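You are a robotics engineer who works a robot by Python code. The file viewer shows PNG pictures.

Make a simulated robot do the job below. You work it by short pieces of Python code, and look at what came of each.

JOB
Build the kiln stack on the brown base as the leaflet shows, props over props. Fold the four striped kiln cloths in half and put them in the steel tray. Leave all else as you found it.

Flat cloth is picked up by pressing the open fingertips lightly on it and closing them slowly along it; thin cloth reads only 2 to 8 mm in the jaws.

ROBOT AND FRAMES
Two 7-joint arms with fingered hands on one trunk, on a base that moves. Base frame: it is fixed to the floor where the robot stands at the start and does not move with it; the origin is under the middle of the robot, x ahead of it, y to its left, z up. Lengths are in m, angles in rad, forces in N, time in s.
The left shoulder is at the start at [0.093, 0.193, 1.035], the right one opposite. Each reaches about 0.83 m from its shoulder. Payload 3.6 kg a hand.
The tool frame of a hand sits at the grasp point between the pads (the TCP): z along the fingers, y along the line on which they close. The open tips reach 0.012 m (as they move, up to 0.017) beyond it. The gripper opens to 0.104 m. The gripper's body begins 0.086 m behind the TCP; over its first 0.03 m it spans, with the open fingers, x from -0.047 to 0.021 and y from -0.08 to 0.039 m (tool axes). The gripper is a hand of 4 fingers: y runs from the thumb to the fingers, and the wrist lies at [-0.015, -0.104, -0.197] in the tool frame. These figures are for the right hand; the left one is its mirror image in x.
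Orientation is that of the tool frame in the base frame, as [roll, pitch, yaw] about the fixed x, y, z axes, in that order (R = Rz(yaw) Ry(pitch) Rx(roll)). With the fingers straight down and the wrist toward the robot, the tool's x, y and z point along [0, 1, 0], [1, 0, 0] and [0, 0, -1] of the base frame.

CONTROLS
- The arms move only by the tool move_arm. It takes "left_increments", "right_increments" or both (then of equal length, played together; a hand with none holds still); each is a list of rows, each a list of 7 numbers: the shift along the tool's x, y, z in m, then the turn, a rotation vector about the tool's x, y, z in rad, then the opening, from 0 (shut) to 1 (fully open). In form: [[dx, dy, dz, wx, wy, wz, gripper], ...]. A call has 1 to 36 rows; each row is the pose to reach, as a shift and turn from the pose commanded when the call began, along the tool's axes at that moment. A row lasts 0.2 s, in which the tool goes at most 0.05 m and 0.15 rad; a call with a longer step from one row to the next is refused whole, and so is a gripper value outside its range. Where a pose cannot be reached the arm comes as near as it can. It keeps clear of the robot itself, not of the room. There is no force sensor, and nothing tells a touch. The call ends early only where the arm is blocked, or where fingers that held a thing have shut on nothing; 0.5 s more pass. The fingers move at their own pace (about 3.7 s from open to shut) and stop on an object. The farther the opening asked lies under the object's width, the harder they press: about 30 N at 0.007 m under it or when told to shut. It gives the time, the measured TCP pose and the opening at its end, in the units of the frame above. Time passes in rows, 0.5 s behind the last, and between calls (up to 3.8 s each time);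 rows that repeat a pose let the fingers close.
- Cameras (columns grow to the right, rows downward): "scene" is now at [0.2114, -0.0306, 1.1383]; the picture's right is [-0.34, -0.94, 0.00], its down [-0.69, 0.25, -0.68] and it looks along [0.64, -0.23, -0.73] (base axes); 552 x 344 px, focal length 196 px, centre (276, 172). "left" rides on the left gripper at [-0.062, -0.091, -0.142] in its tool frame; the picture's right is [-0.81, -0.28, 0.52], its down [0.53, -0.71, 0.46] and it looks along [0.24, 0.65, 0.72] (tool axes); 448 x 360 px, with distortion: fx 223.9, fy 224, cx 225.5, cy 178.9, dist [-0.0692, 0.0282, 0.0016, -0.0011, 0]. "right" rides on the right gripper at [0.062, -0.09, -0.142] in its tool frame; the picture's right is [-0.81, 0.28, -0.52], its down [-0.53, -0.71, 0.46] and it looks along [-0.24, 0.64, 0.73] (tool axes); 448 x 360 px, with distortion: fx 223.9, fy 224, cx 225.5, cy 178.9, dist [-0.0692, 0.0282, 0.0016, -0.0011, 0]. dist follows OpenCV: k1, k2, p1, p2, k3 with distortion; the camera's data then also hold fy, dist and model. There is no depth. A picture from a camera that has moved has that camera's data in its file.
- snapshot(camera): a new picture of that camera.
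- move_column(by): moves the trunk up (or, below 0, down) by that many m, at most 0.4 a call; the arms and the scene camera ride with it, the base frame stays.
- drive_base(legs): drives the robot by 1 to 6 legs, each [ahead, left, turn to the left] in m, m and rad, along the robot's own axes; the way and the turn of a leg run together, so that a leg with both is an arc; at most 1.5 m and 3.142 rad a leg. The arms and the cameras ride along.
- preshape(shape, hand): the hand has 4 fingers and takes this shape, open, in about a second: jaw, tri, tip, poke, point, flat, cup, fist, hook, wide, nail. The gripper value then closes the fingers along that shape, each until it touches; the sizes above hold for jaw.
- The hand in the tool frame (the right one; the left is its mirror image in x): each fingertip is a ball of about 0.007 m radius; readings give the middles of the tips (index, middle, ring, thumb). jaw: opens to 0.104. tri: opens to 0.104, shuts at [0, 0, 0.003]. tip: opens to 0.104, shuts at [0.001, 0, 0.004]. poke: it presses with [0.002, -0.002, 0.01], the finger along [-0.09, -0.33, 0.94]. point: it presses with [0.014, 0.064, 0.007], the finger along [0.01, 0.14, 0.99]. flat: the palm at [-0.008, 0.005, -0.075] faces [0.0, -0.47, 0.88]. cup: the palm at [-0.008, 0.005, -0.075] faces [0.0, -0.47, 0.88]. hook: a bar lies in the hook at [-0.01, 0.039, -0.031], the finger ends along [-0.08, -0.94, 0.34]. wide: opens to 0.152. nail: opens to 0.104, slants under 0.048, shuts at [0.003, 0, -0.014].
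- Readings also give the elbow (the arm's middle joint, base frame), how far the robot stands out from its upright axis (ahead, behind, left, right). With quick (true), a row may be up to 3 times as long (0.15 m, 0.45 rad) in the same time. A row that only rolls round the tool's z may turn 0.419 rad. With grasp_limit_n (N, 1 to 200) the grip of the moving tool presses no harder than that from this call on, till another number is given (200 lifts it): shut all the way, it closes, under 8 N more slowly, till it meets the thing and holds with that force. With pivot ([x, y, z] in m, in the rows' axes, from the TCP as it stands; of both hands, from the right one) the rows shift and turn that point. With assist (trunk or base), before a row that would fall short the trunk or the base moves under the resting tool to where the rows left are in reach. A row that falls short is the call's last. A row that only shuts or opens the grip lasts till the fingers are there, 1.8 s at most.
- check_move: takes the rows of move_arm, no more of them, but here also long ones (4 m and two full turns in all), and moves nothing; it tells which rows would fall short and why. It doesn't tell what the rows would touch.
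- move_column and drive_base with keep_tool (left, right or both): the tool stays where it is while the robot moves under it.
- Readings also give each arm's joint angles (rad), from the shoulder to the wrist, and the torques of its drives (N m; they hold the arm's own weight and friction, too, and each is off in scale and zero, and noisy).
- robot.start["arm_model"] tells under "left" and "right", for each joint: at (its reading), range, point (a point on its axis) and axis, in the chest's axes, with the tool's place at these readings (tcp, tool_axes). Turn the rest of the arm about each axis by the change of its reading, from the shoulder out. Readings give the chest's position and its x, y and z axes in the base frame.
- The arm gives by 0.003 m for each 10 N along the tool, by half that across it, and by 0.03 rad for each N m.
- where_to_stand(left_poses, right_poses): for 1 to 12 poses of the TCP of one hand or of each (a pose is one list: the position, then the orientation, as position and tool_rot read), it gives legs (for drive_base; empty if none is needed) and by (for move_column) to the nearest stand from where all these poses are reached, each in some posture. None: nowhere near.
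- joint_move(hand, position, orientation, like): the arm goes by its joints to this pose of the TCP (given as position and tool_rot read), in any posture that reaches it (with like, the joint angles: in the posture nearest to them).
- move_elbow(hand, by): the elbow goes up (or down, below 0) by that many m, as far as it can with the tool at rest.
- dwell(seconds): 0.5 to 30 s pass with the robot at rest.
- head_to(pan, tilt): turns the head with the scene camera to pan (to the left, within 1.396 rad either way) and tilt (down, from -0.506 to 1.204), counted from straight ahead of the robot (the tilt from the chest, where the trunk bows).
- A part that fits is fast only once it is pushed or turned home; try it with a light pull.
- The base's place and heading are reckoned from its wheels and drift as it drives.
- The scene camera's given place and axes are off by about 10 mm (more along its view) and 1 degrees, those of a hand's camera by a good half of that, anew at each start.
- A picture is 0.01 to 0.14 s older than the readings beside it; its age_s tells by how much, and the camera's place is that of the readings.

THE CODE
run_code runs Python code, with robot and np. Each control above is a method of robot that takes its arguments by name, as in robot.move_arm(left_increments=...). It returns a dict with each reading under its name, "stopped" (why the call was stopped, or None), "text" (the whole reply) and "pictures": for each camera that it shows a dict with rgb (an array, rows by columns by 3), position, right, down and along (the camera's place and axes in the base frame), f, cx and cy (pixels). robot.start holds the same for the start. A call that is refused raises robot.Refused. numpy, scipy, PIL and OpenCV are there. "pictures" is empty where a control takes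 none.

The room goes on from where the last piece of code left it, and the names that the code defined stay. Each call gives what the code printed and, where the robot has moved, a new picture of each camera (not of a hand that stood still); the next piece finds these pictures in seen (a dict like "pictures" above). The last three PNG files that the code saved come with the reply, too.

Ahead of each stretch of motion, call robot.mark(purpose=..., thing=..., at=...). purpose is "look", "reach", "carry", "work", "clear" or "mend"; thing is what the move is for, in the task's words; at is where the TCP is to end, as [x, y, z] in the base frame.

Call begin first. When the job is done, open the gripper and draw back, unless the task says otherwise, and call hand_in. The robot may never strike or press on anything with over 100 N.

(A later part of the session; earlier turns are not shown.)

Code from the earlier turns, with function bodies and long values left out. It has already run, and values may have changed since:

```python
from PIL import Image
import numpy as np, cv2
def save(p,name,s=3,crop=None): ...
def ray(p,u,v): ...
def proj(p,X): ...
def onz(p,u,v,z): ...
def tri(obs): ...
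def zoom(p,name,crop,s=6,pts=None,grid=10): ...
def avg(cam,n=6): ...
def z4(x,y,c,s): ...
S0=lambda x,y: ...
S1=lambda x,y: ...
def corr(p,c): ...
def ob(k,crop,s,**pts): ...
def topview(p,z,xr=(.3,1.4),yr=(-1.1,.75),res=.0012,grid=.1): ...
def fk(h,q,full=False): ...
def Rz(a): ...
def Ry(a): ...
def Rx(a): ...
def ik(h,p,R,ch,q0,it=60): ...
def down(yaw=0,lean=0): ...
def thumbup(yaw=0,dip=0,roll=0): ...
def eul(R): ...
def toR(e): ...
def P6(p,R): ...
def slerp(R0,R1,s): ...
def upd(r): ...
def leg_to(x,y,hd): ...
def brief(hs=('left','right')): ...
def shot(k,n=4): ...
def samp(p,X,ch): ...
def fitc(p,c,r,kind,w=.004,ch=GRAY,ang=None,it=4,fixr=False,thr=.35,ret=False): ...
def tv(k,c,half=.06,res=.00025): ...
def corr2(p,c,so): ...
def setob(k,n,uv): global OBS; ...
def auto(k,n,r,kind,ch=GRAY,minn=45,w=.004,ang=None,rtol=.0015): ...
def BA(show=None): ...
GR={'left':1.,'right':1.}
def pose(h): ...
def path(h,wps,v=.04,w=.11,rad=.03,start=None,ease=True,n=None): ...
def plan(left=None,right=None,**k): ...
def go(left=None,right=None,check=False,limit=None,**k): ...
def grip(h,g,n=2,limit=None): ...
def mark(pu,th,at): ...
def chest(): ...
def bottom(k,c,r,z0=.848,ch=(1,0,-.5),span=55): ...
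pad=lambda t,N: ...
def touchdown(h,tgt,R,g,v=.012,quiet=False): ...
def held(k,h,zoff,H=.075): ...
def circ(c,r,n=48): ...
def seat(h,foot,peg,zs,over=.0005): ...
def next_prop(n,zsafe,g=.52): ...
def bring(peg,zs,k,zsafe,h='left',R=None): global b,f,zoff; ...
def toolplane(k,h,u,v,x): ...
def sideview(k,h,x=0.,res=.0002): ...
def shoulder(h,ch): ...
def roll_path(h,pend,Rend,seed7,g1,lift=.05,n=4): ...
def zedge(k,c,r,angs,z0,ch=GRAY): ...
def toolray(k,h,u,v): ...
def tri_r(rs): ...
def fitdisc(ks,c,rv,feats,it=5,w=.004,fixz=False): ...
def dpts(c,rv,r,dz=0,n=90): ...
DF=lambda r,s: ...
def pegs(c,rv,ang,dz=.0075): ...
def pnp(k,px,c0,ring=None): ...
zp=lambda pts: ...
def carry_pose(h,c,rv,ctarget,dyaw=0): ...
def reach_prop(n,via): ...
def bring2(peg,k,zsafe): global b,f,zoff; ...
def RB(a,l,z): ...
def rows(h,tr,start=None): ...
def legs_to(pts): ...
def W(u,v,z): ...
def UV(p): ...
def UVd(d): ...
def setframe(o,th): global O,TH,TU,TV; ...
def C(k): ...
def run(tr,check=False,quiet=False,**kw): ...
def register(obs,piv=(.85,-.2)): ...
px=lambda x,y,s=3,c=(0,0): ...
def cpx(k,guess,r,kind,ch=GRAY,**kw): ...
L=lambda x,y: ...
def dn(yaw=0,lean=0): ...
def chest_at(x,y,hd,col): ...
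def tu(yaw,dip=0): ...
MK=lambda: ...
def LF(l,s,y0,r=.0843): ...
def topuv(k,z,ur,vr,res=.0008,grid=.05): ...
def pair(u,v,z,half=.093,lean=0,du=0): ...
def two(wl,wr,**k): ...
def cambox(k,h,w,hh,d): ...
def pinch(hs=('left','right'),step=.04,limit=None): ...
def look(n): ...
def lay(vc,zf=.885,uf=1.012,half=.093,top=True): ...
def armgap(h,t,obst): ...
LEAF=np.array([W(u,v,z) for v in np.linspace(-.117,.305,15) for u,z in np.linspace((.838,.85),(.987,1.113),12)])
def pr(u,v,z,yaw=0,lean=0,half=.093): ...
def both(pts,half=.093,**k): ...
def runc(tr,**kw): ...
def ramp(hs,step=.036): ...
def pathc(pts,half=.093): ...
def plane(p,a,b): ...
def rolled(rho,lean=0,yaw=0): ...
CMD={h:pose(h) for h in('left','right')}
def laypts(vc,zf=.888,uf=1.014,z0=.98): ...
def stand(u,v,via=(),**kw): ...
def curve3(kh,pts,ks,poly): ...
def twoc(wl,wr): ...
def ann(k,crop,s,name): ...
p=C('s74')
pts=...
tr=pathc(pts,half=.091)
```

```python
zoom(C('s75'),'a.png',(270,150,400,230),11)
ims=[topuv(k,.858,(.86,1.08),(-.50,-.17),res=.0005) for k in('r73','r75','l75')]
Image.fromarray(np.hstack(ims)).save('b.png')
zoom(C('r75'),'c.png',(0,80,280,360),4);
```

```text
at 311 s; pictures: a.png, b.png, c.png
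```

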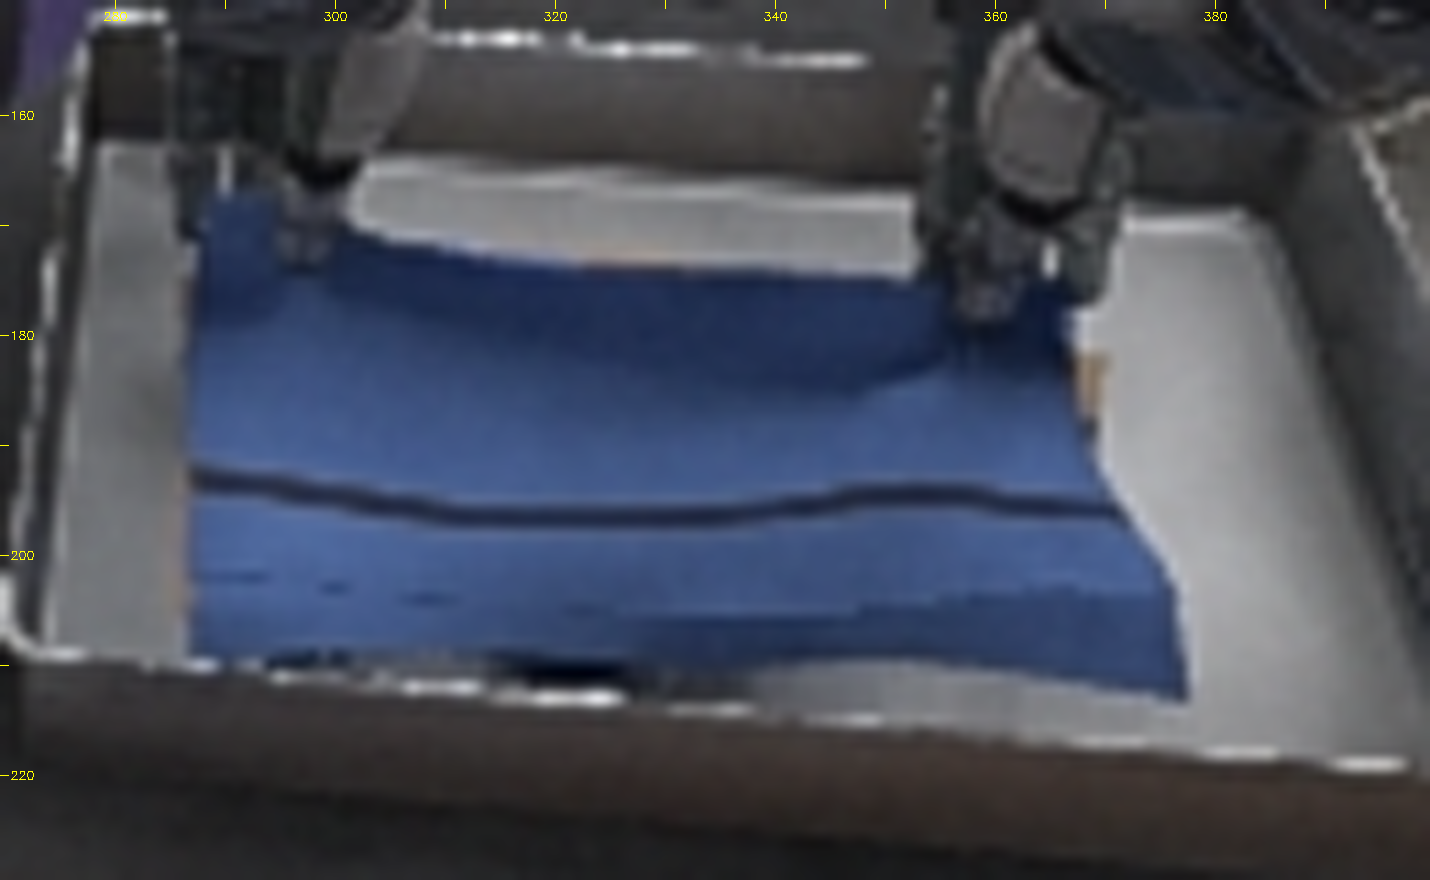

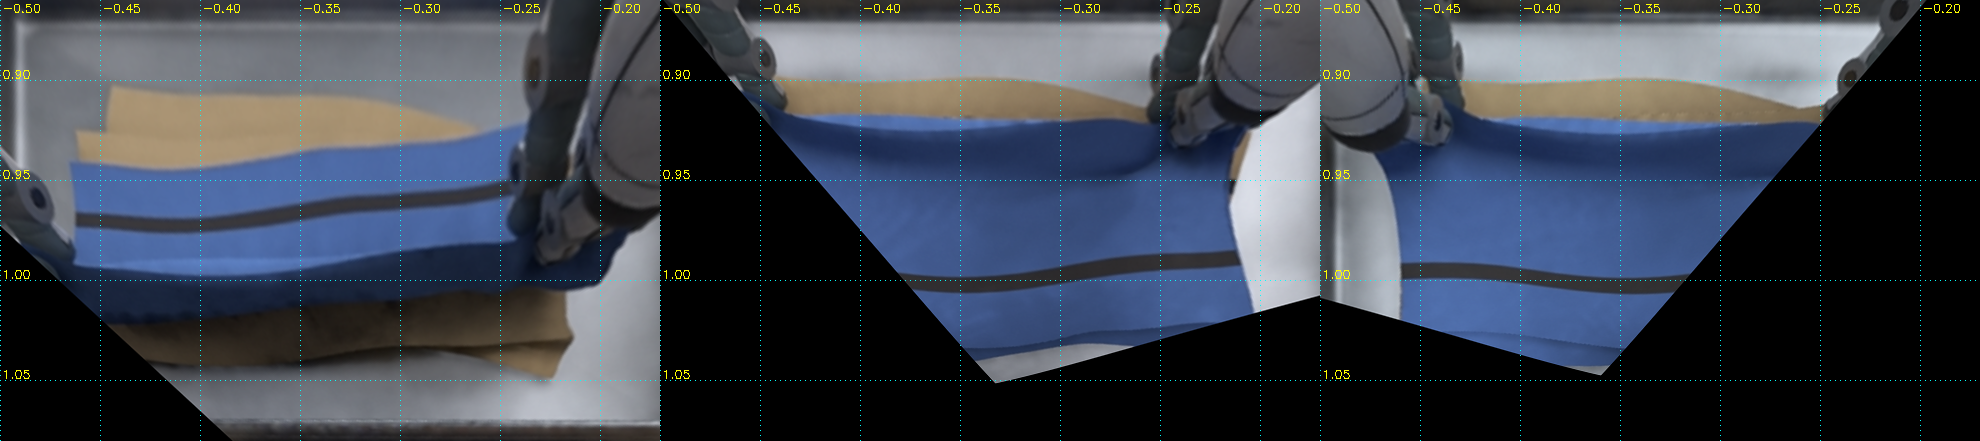

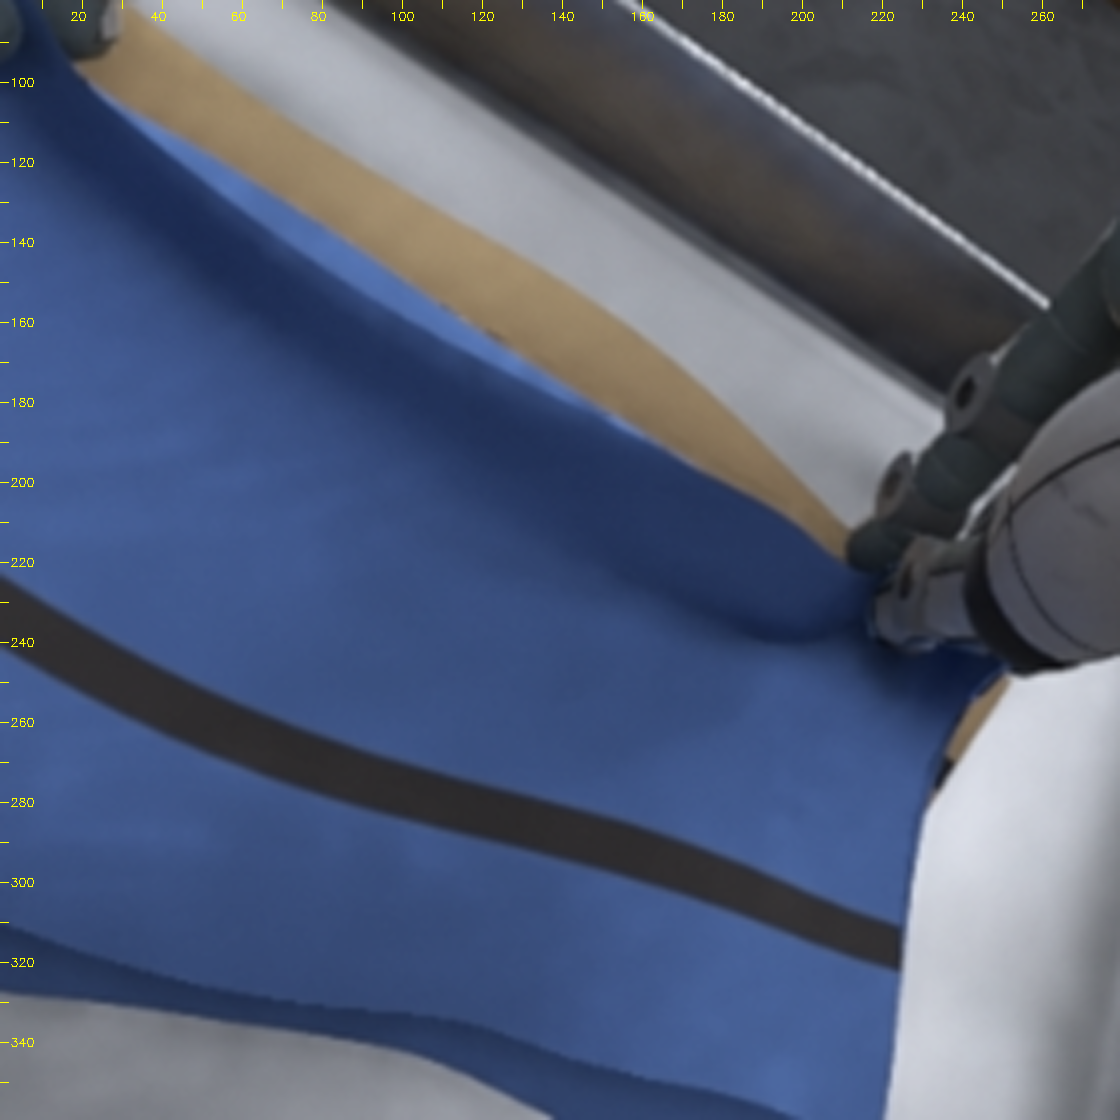

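```python
(a,R),(b,_)=pr(.95,-.343,.965,0,0,.093)
mark('clear','blue kiln cloth',b)
grip(['left','right'],.3,n=1)
runc(pathc([(.93,-.343,.925,0,-.1,.38,.015),(.96,-.343,.97,0,0,.44,.025)],half=.093))
look(76)
ims=[topuv(k,.865,(.84,1.1),(-.52,-.13),res=.0006) for k in('s76','l76','r76')]
Image.fromarray(np.hstack(ims)).save('b.png')
zoom(C('s76'),'a.png',(270,150,400,230),11);
```

```text
left w 0.0303 tips [[-0.0056, 0.0226, 0.0036], [0.0112, 0.0223, 0.0036], [0.0282, 0.0231, 0.0012], [0.0006, -0.024, 0.0038]] None
right w 0.0329 tips [[0.0053, 0.0226, 0.0039], [-0.0113, 0.0228, 0.0036], [-0.0264, 0.0228, -0.0004], [0.0004, -0.0239, 0.0034]] None
t 314.1 None
left [ 0.9596 -0.4363  0.9694] err mm [-0.4 -0.3 -0.6] w 0.0437 [[-0.0058, 0.0299, 0.0043], [0.0109, 0.0305, 0.0042], [0.0281, 0.03, 0.0014], [0.0004, -0.0295, 0.0032]]
right [ 0.9594 -0.2498  0.9698] err mm [-0.6  0.2 -0.2] w 0.0451 [[0.0057, 0.0293, 0.0045], [-0.0107, 0.0299, 0.0039], [-0.0272, 0.0292, 0.0001], [-0.0001, -0.0298, 0.0033]]
at 314 s; pictures: scene, right, left, c.png, b.png, a.png
```

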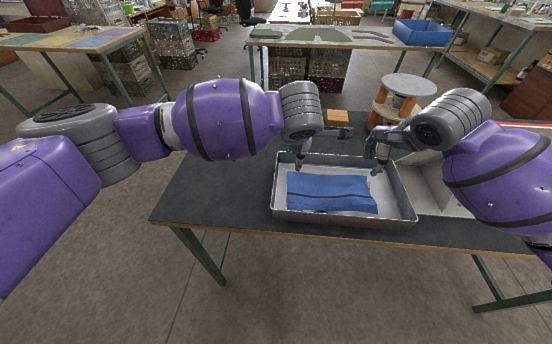

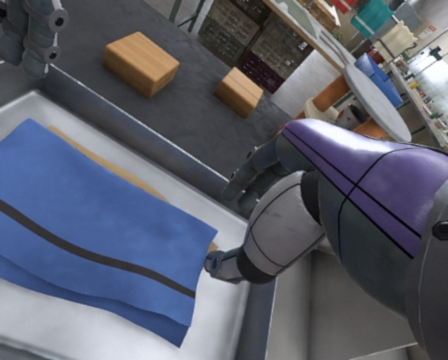

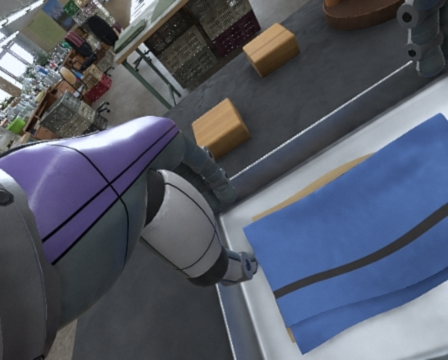

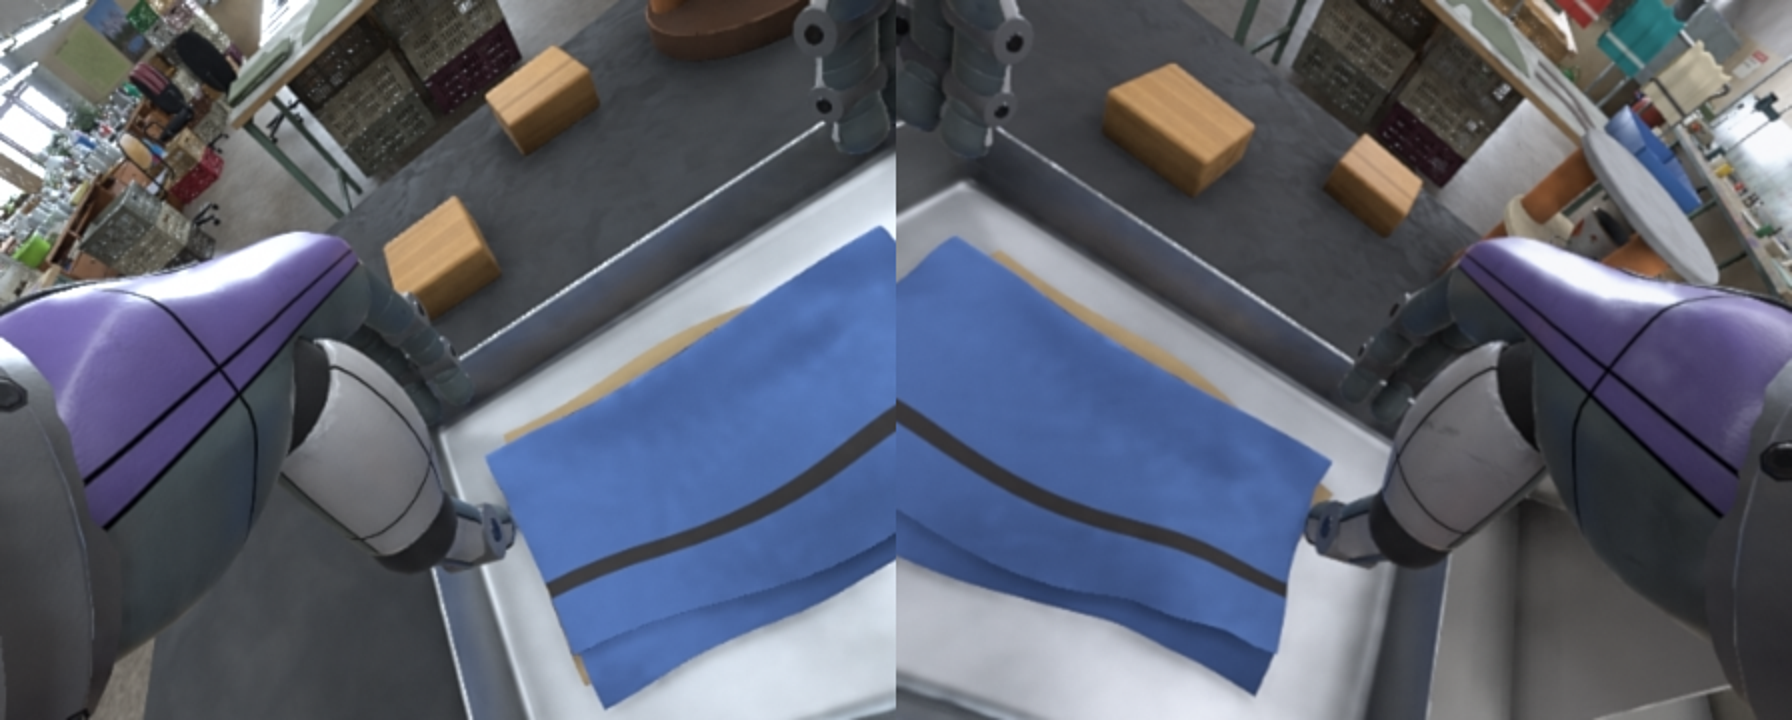

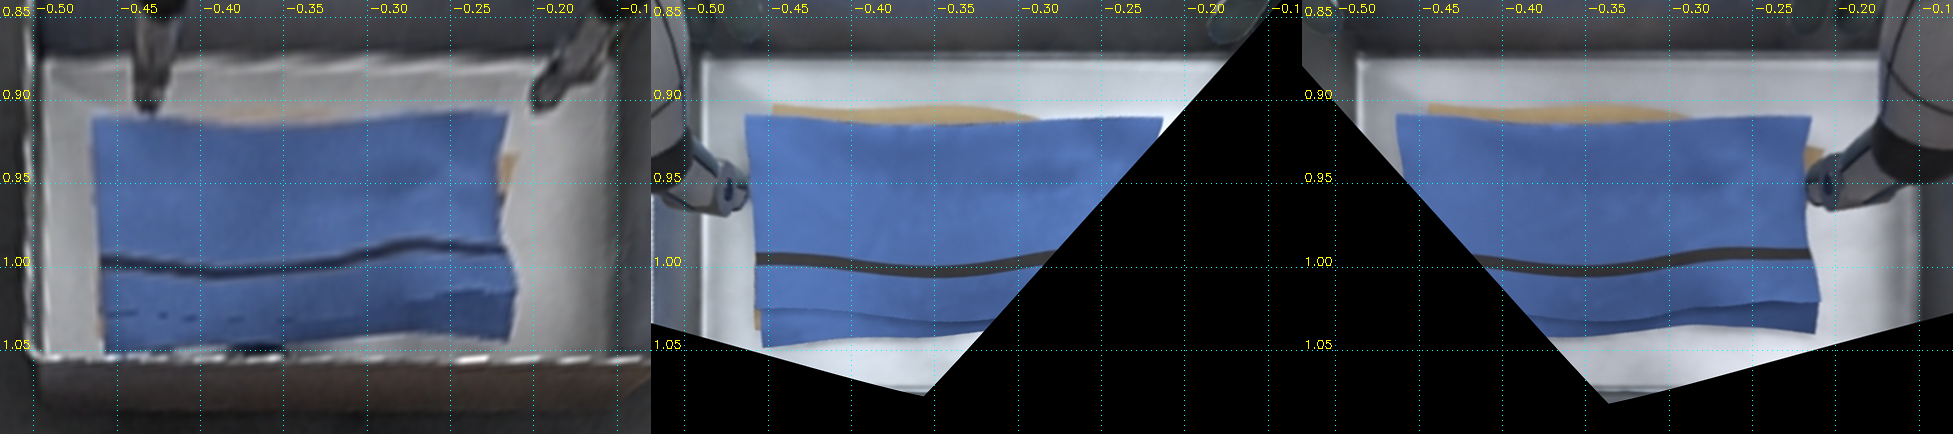

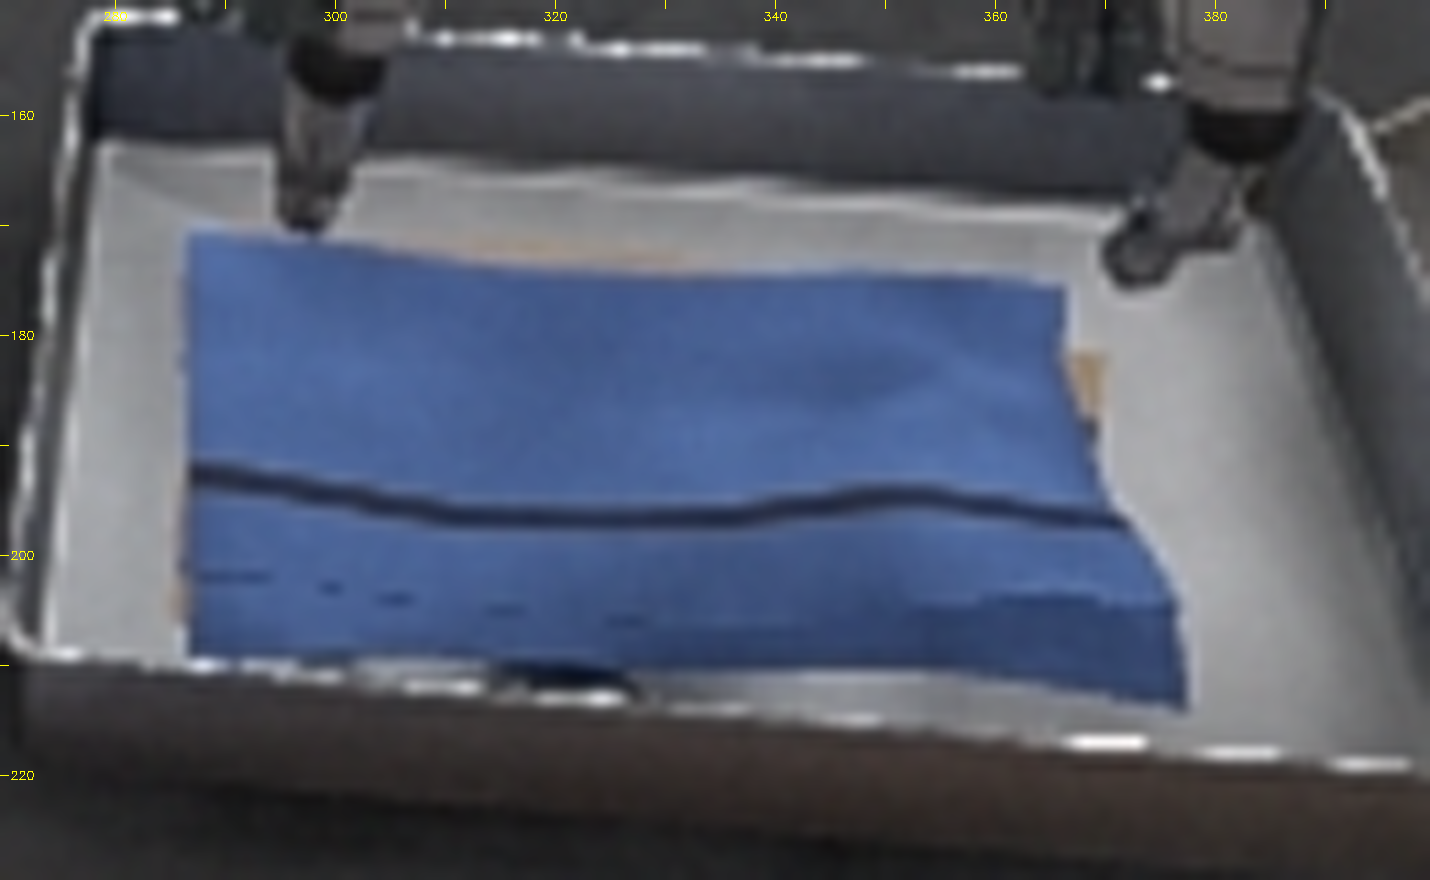

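```python
tr=pathc([(1.085,-.453,.965,0,0,.44,.04)],half=.105)
if run(tr,check=True):
    mark('reach','white kiln cloth',W(.955,.613,.86))
    runc(tr)
    stand(1.515,.52)
    brief()
    look(77)
    zoom(C('s77'),'a.png',(0,0,552,344),2)
    ims=[topuv(k,.851,(.47,1.15),(.3,.72),res=.0009) for k in('s77','l77','r77')]
    Image.fromarray(np.hstack(ims)).save('b.png')
```

```text
every row is in reach
t 315.9 None
left [ 1.0841 -0.5581  0.9649] err mm [-0.9 -0.1 -0.1] w 0.044 [[-0.0058, 0.0299, 0.0043], [0.0109, 0.0305, 0.0042], [0.0281, 0.03, 0.0014], [0.0004, -0.0295, 0.0032]]
right [ 1.0843 -0.3478  0.9645] err mm [-0.7  0.2 -0.5] w 0.0455 [[0.006, 0.0291, 0.0042], [-0.0107, 0.0299, 0.0039], [-0.0272, 0.0292, 0.0001], [-0.0001, -0.0298, 0.0033]]
base UV [1.483 0.522 0.   ] hd 0.0347 None
t 324.5 stopped None base [1.5627, 0.2336, 2.986] chest [1.5314, 0.2387, 1.2353]
left UV [1.0666 0.4005 0.965 ] rot [3.142, 0.0, -1.724] w 0.044 q [1.648, 0.852, -1.492, 2.365, 0.67, -1.56, 1.497] elbow [1.23 0.11 1.16]
right UV [1.0594 0.6105 0.9647] rot [3.14, -0.002, -1.726] w 0.0455 q [1.033, 0.62, -0.817, 2.36, 0.424, -1.848, 1.042] elbow [1.25 0.87 1.03]
at 325 s; pictures: scene, right, left, c.png, a.png, b.png
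```

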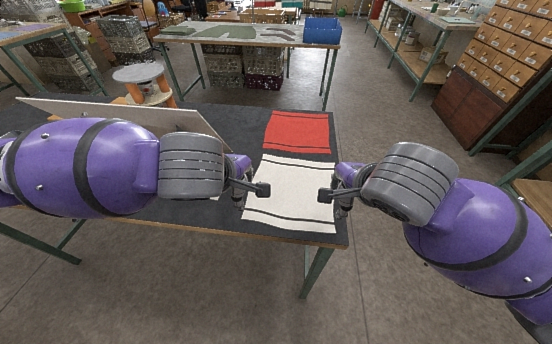

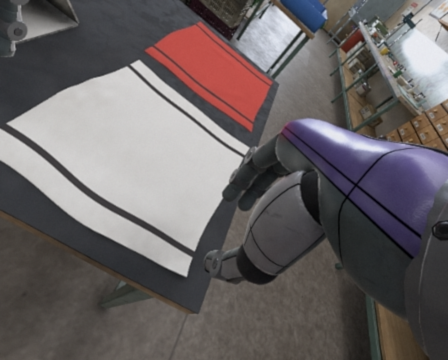

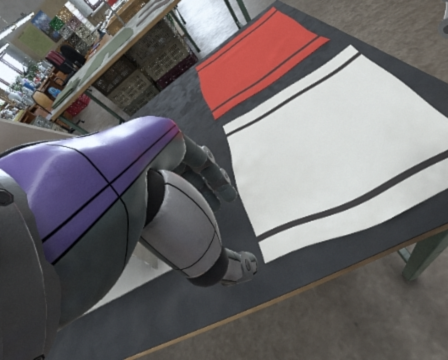

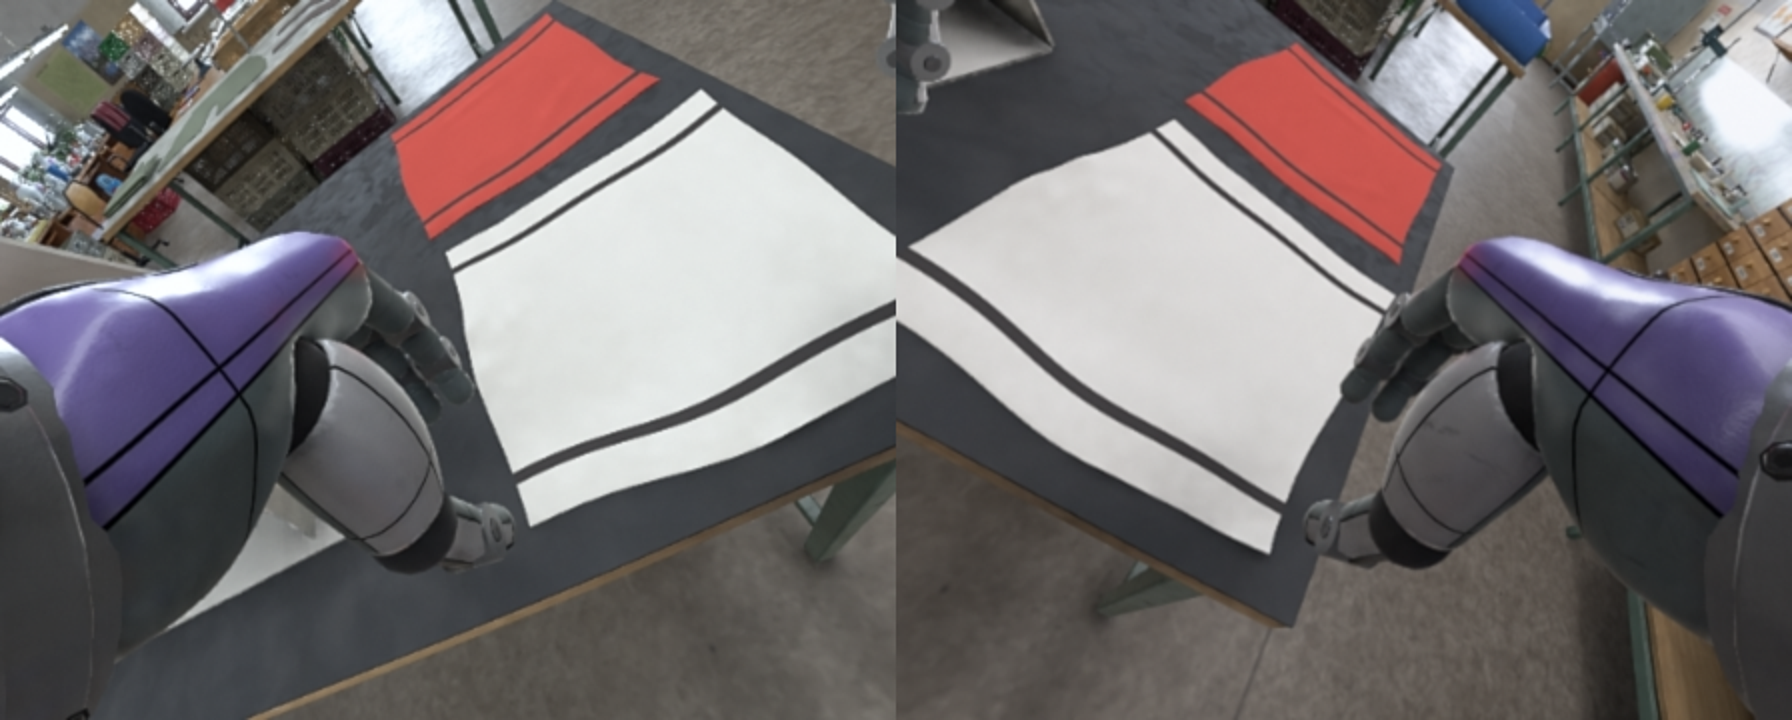

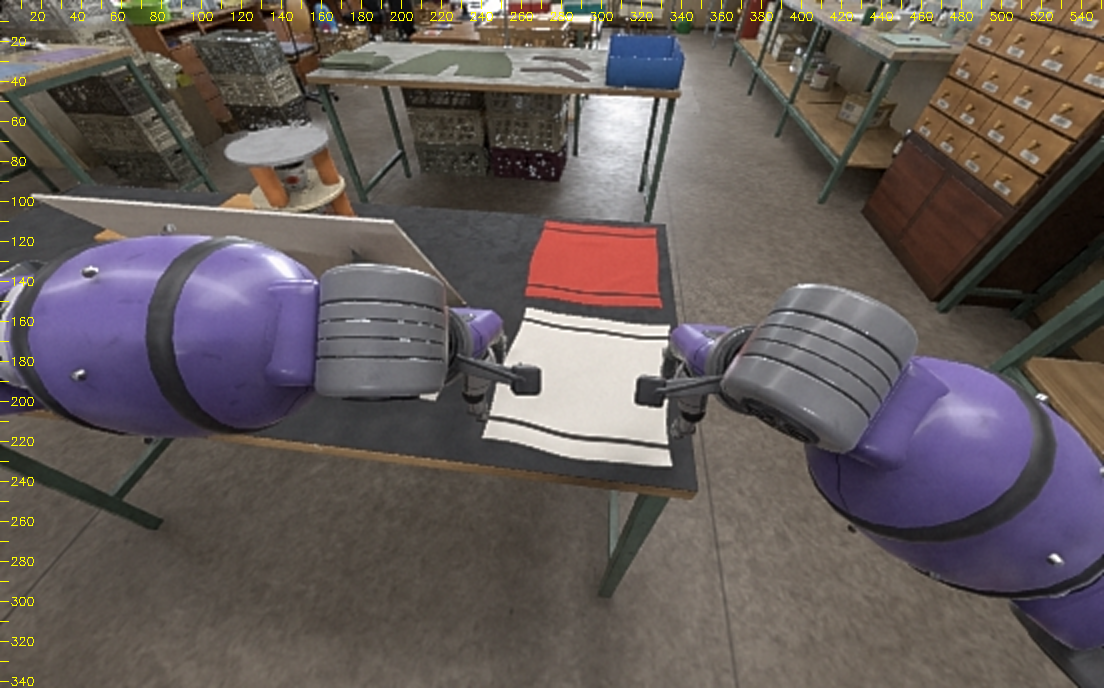

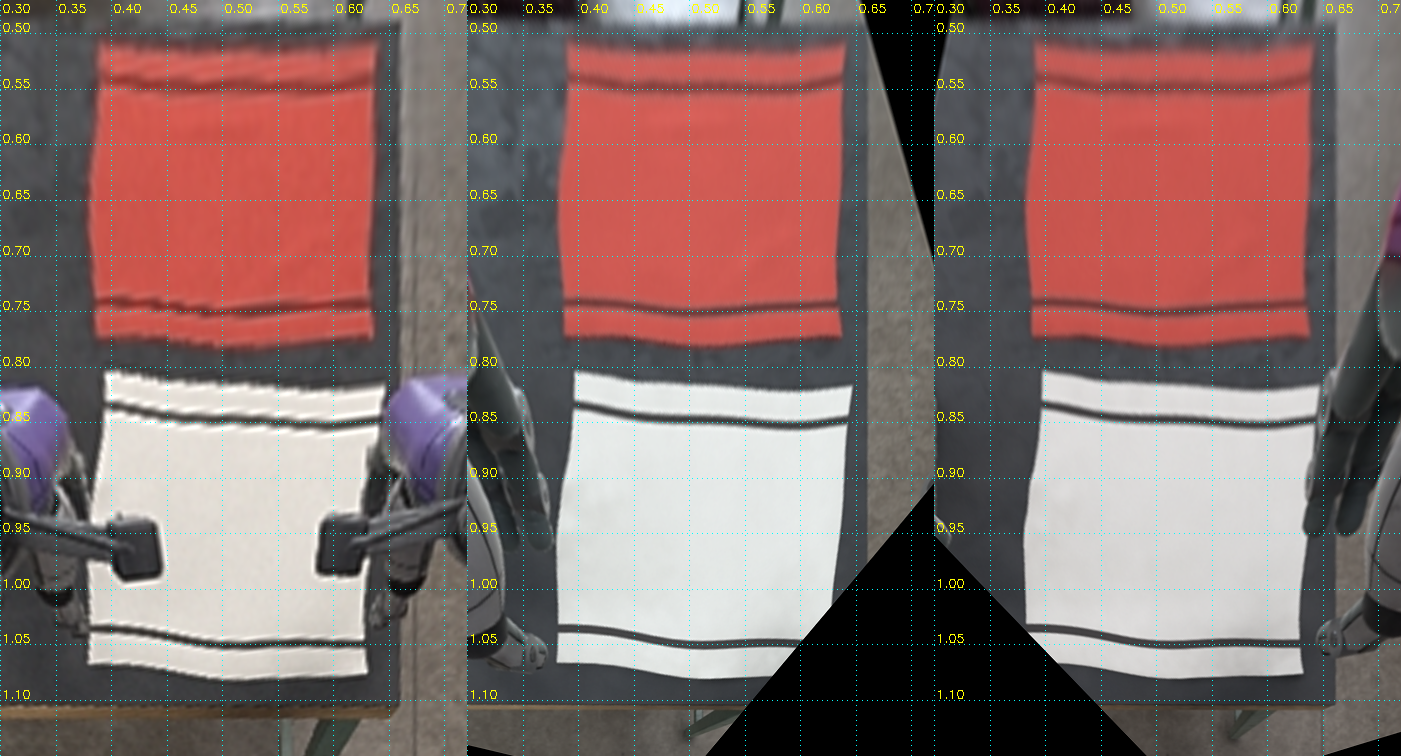

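```python
tr=pathc([(.96,.507,.92,-.05,.01,.46,.035),(.9305,.507,.88,-.062,.008,.46,.025),(.9305,.507,.8598,-.062,.008,.46,.009)],half=.092)
for x in armgap('left',tr['left'],LEAF)[::3]: print(x)
if run(tr,check=True):
    mark('reach','white kiln cloth',tr['right'][-1][0])
    runc(tr);brief()
    look(78)
    ims=[topuv(k,.851,(.77,1.12),(.33,.69),res=.0007) for k in('s78','l78','r78')]
    Image.fromarray(np.hstack(ims)).save('b.png')
```

```text
(np.float64(0.162), np.float64(0.0002), [1.23, 0.11, 1.16])
(np.float64(0.121), np.float64(0.0), [1.21, 0.13, 1.15])
(np.float64(0.092), np.float64(0.0), [1.19, 0.16, 1.13])
(np.float64(0.099), np.float64(0.0), [1.2, 0.16, 1.12])
every row is in reach
t 327.0 None
left [0.9246 0.415  0.8622] err mm [-0.2 -0.1  2.4] w 0.0462 [[-0.0058, 0.0299, 0.0043], [0.0109, 0.0309, 0.0049], [0.0273, 0.0309, 0.0016], [0.0009, -0.0314, 0.0031]]
right [0.9361 0.598  0.8622] err mm [-0.1 -0.8  2.4] w 0.0477 [[0.006, 0.0291, 0.0042], [-0.0107, 0.0299, 0.0039], [-0.0275, 0.0317, 0.0001], [-0.0005, -0.0322, 0.0029]]
t 327.0 stopped None base [1.5627, 0.2334, 2.986] chest [1.532, 0.2383, 1.2348]
left UV [0.9246 0.415  0.8622] rot [3.129, -0.002, -1.822] w 0.0462 q [1.559, 0.614, -1.559, 1.663, 0.599, -1.075, 1.203] elbow [1.19 0.16 1.12]
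right UV [0.9361 0.598  0.8622] rot [3.133, -0.002, -1.826] w 0.0477 q [1.063, 0.456, -0.899, 1.737, 0.262, -1.435, 0.976] elbow [1.23 0.82 1.01]
at 327 s; pictures: scene, right, left, c.png, b.png
```

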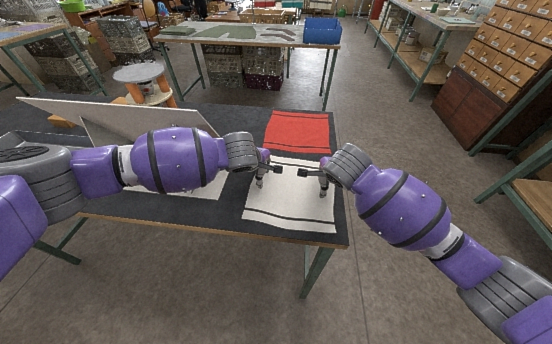

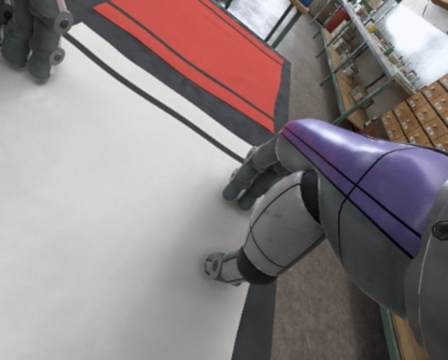

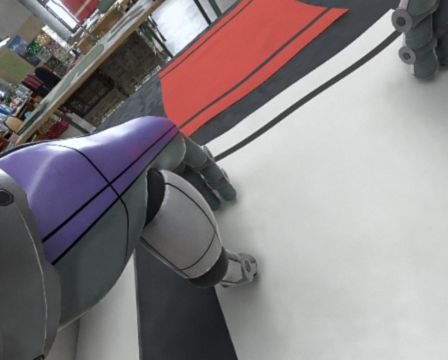

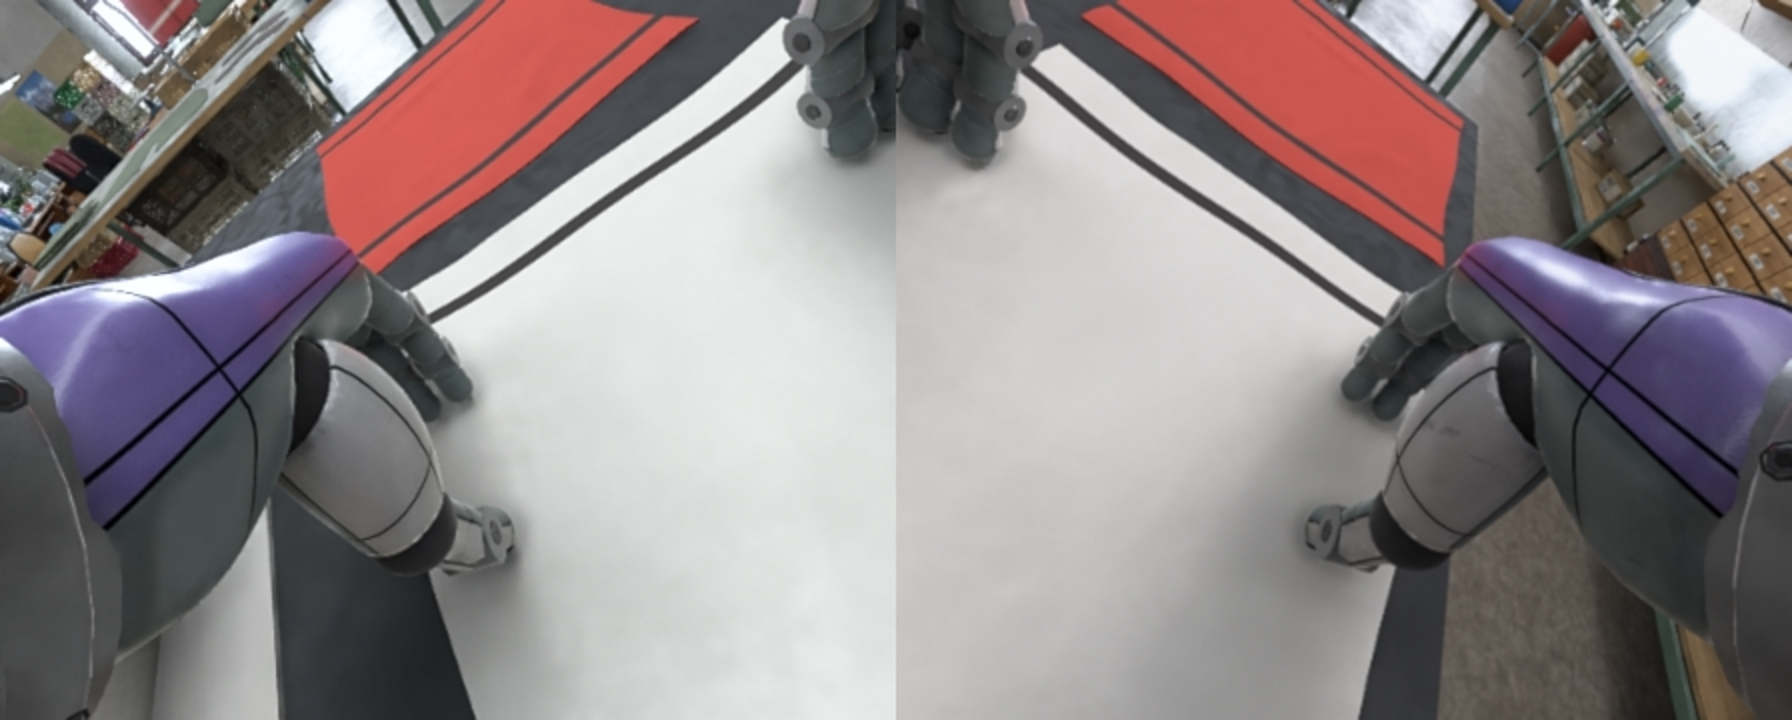

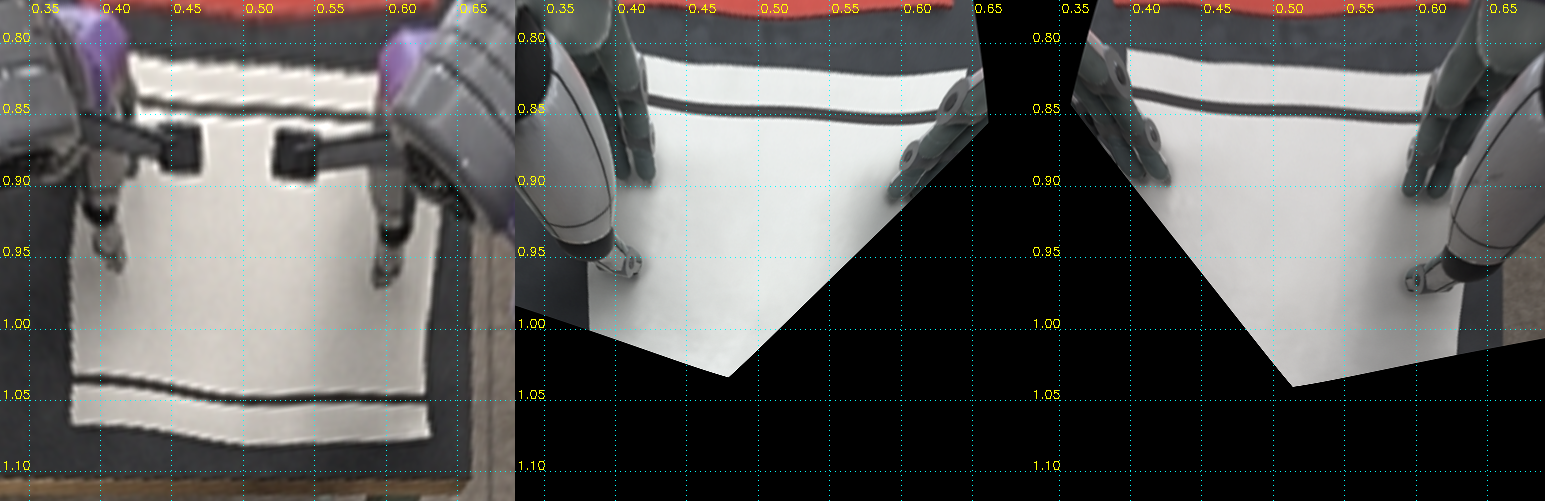

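```python
mark('work','white kiln cloth',CMD['right'][0])
ramp(['left','right'])
look(79)
ims=[topuv(k,.851,(.77,1.12),(.33,.69),res=.0007) for k in('s79','l79','r79')]
Image.fromarray(np.hstack(ims)).save('b.png')
```

```text
t 332.4 stopped in row 10 (right hand): the held thing left the tool; the commanded pose is now the measured one
left [0.9247 0.4158 0.8625] err mm [-0.1  0.6  2.7] w 0.0 [[-0.0059, 0.0, 0.0031], [0.0139, 0.0039, 0.0041], [0.0282, -0.0013, 0.0014], [0.0027, 0.0009, 0.0007]]
right [0.9357 0.5978 0.8634] err mm [-0.5 -1.   3.6] w 0.0 [[0.0078, 0.0027, 0.0045], [-0.0103, 0.0019, 0.0051], [-0.0286, -0.0008, 0.0], [-0.0009, 0.0098, -0.0017]]
at 335 s; pictures: scene, right, left, c.png, b.png
```

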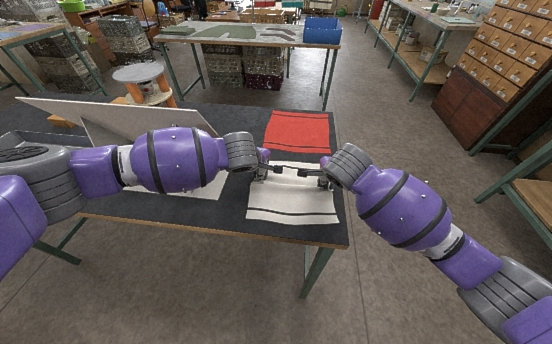

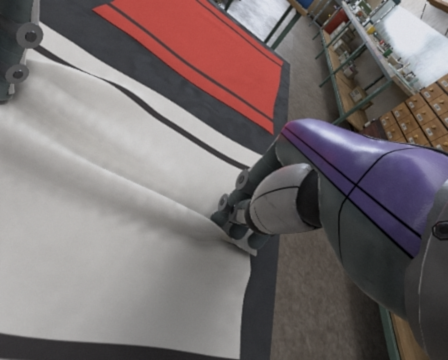

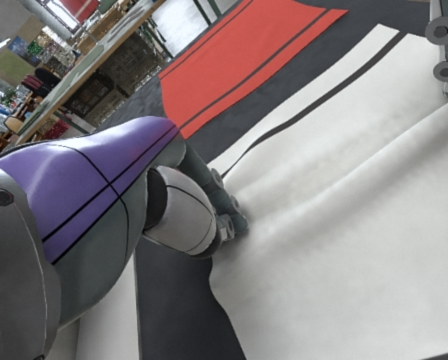

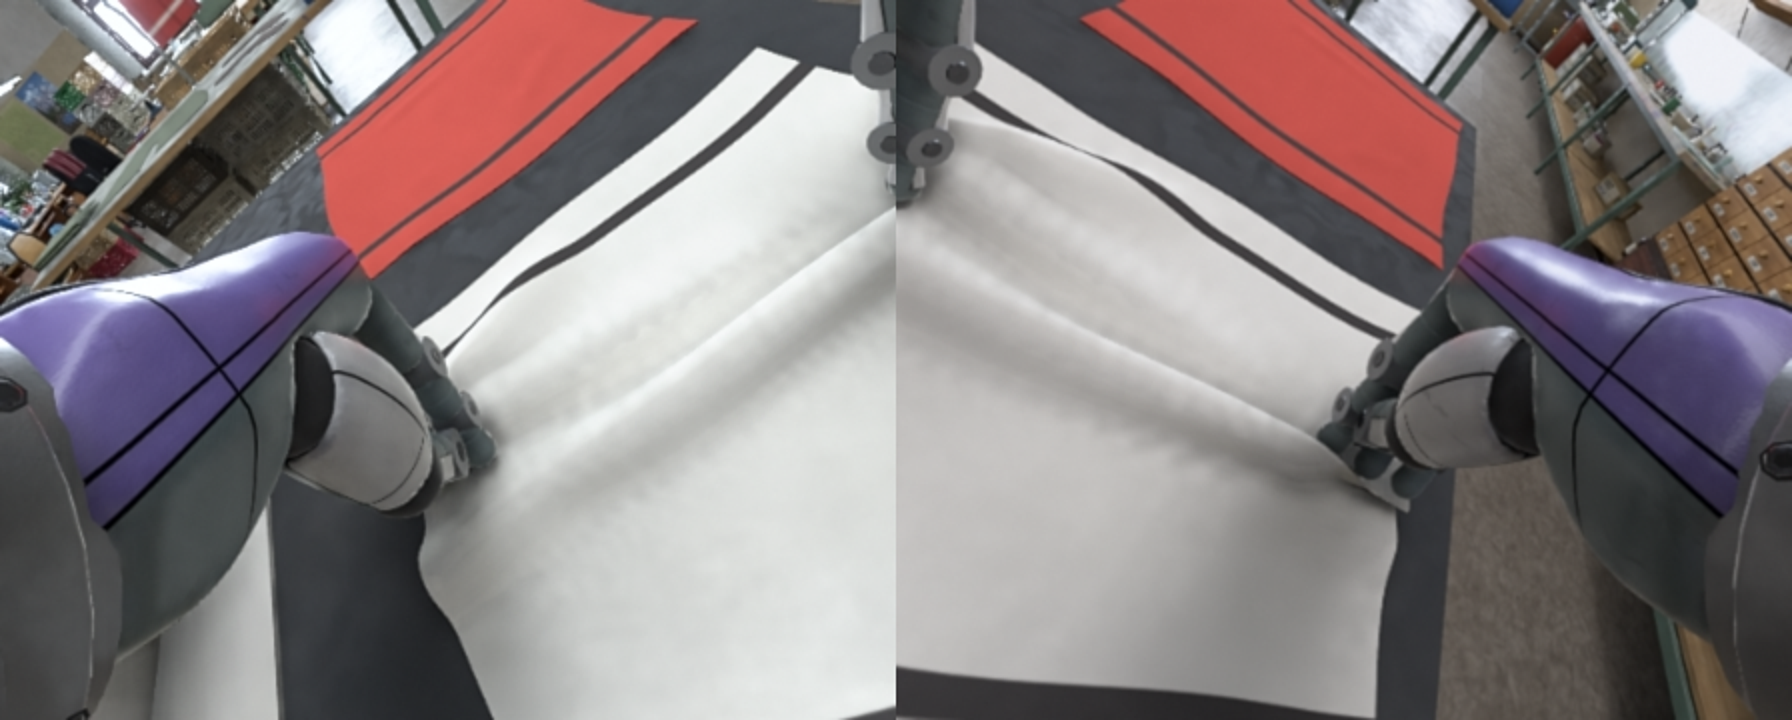

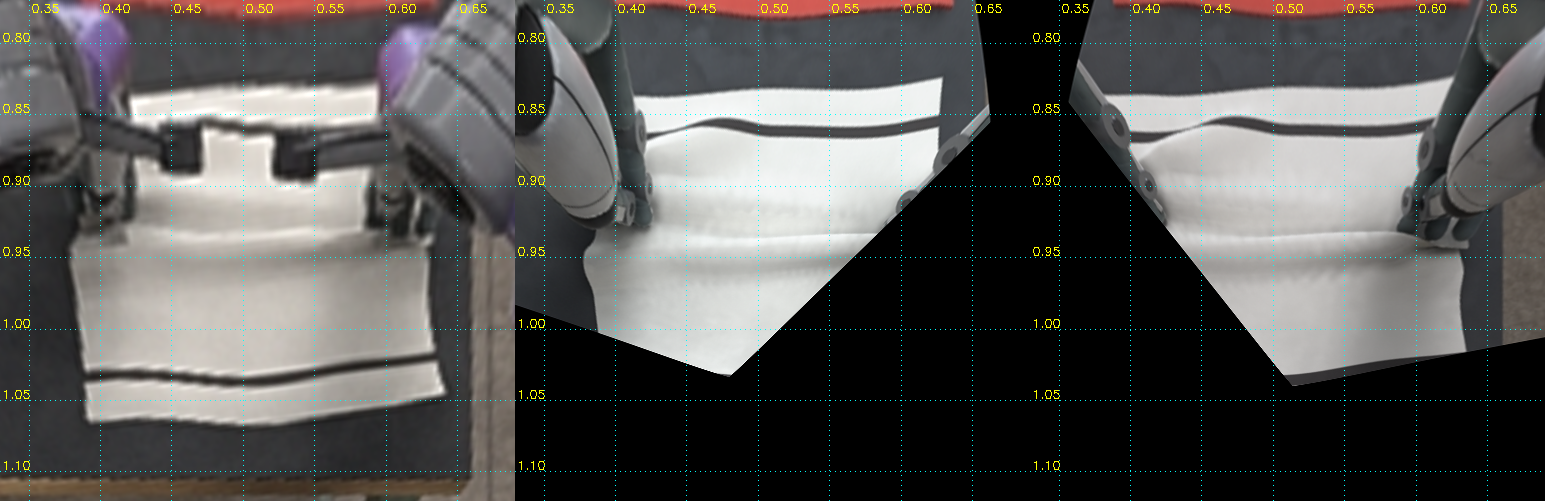

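```python
GR['left']=GR['right']=0
mark('mend','white kiln cloth',W(.95,.598,.8635))
runc(pathc([(.93,.507,.882,-.06,.008,0,.012),(.944,.507,.895,-.03,.008,.4,.004)],half=.092))
look(80)
ims=[topuv(k,.851,(.77,1.12),(.33,.69),res=.0007) for k in('s80','l80','r80')]
Image.fromarray(np.hstack(ims)).save('b.png')
zoom(C('s80'),'a.png',(230,140,370,240),9);
```

```text
t 337.1 None
left [0.9404 0.415  0.8948] err mm [-0.8 -0.  -0.2] w 0.0396 [[-0.006, 0.0269, 0.0039], [0.0107, 0.0279, 0.0039], [0.0273, 0.0281, 0.0009], [0.0008, -0.0282, 0.0023]]
right [0.9465 0.5995 0.8941] err mm [-0.2  0.6 -0.9] w 0.0352 [[0.0083, 0.0284, 0.0062], [-0.0117, 0.0276, 0.004], [-0.0277, 0.0275, 0.0006], [-0.0013, -0.0289, 0.0007]]
at 337 s; pictures: scene, right, left, c.png, b.png, a.png
```

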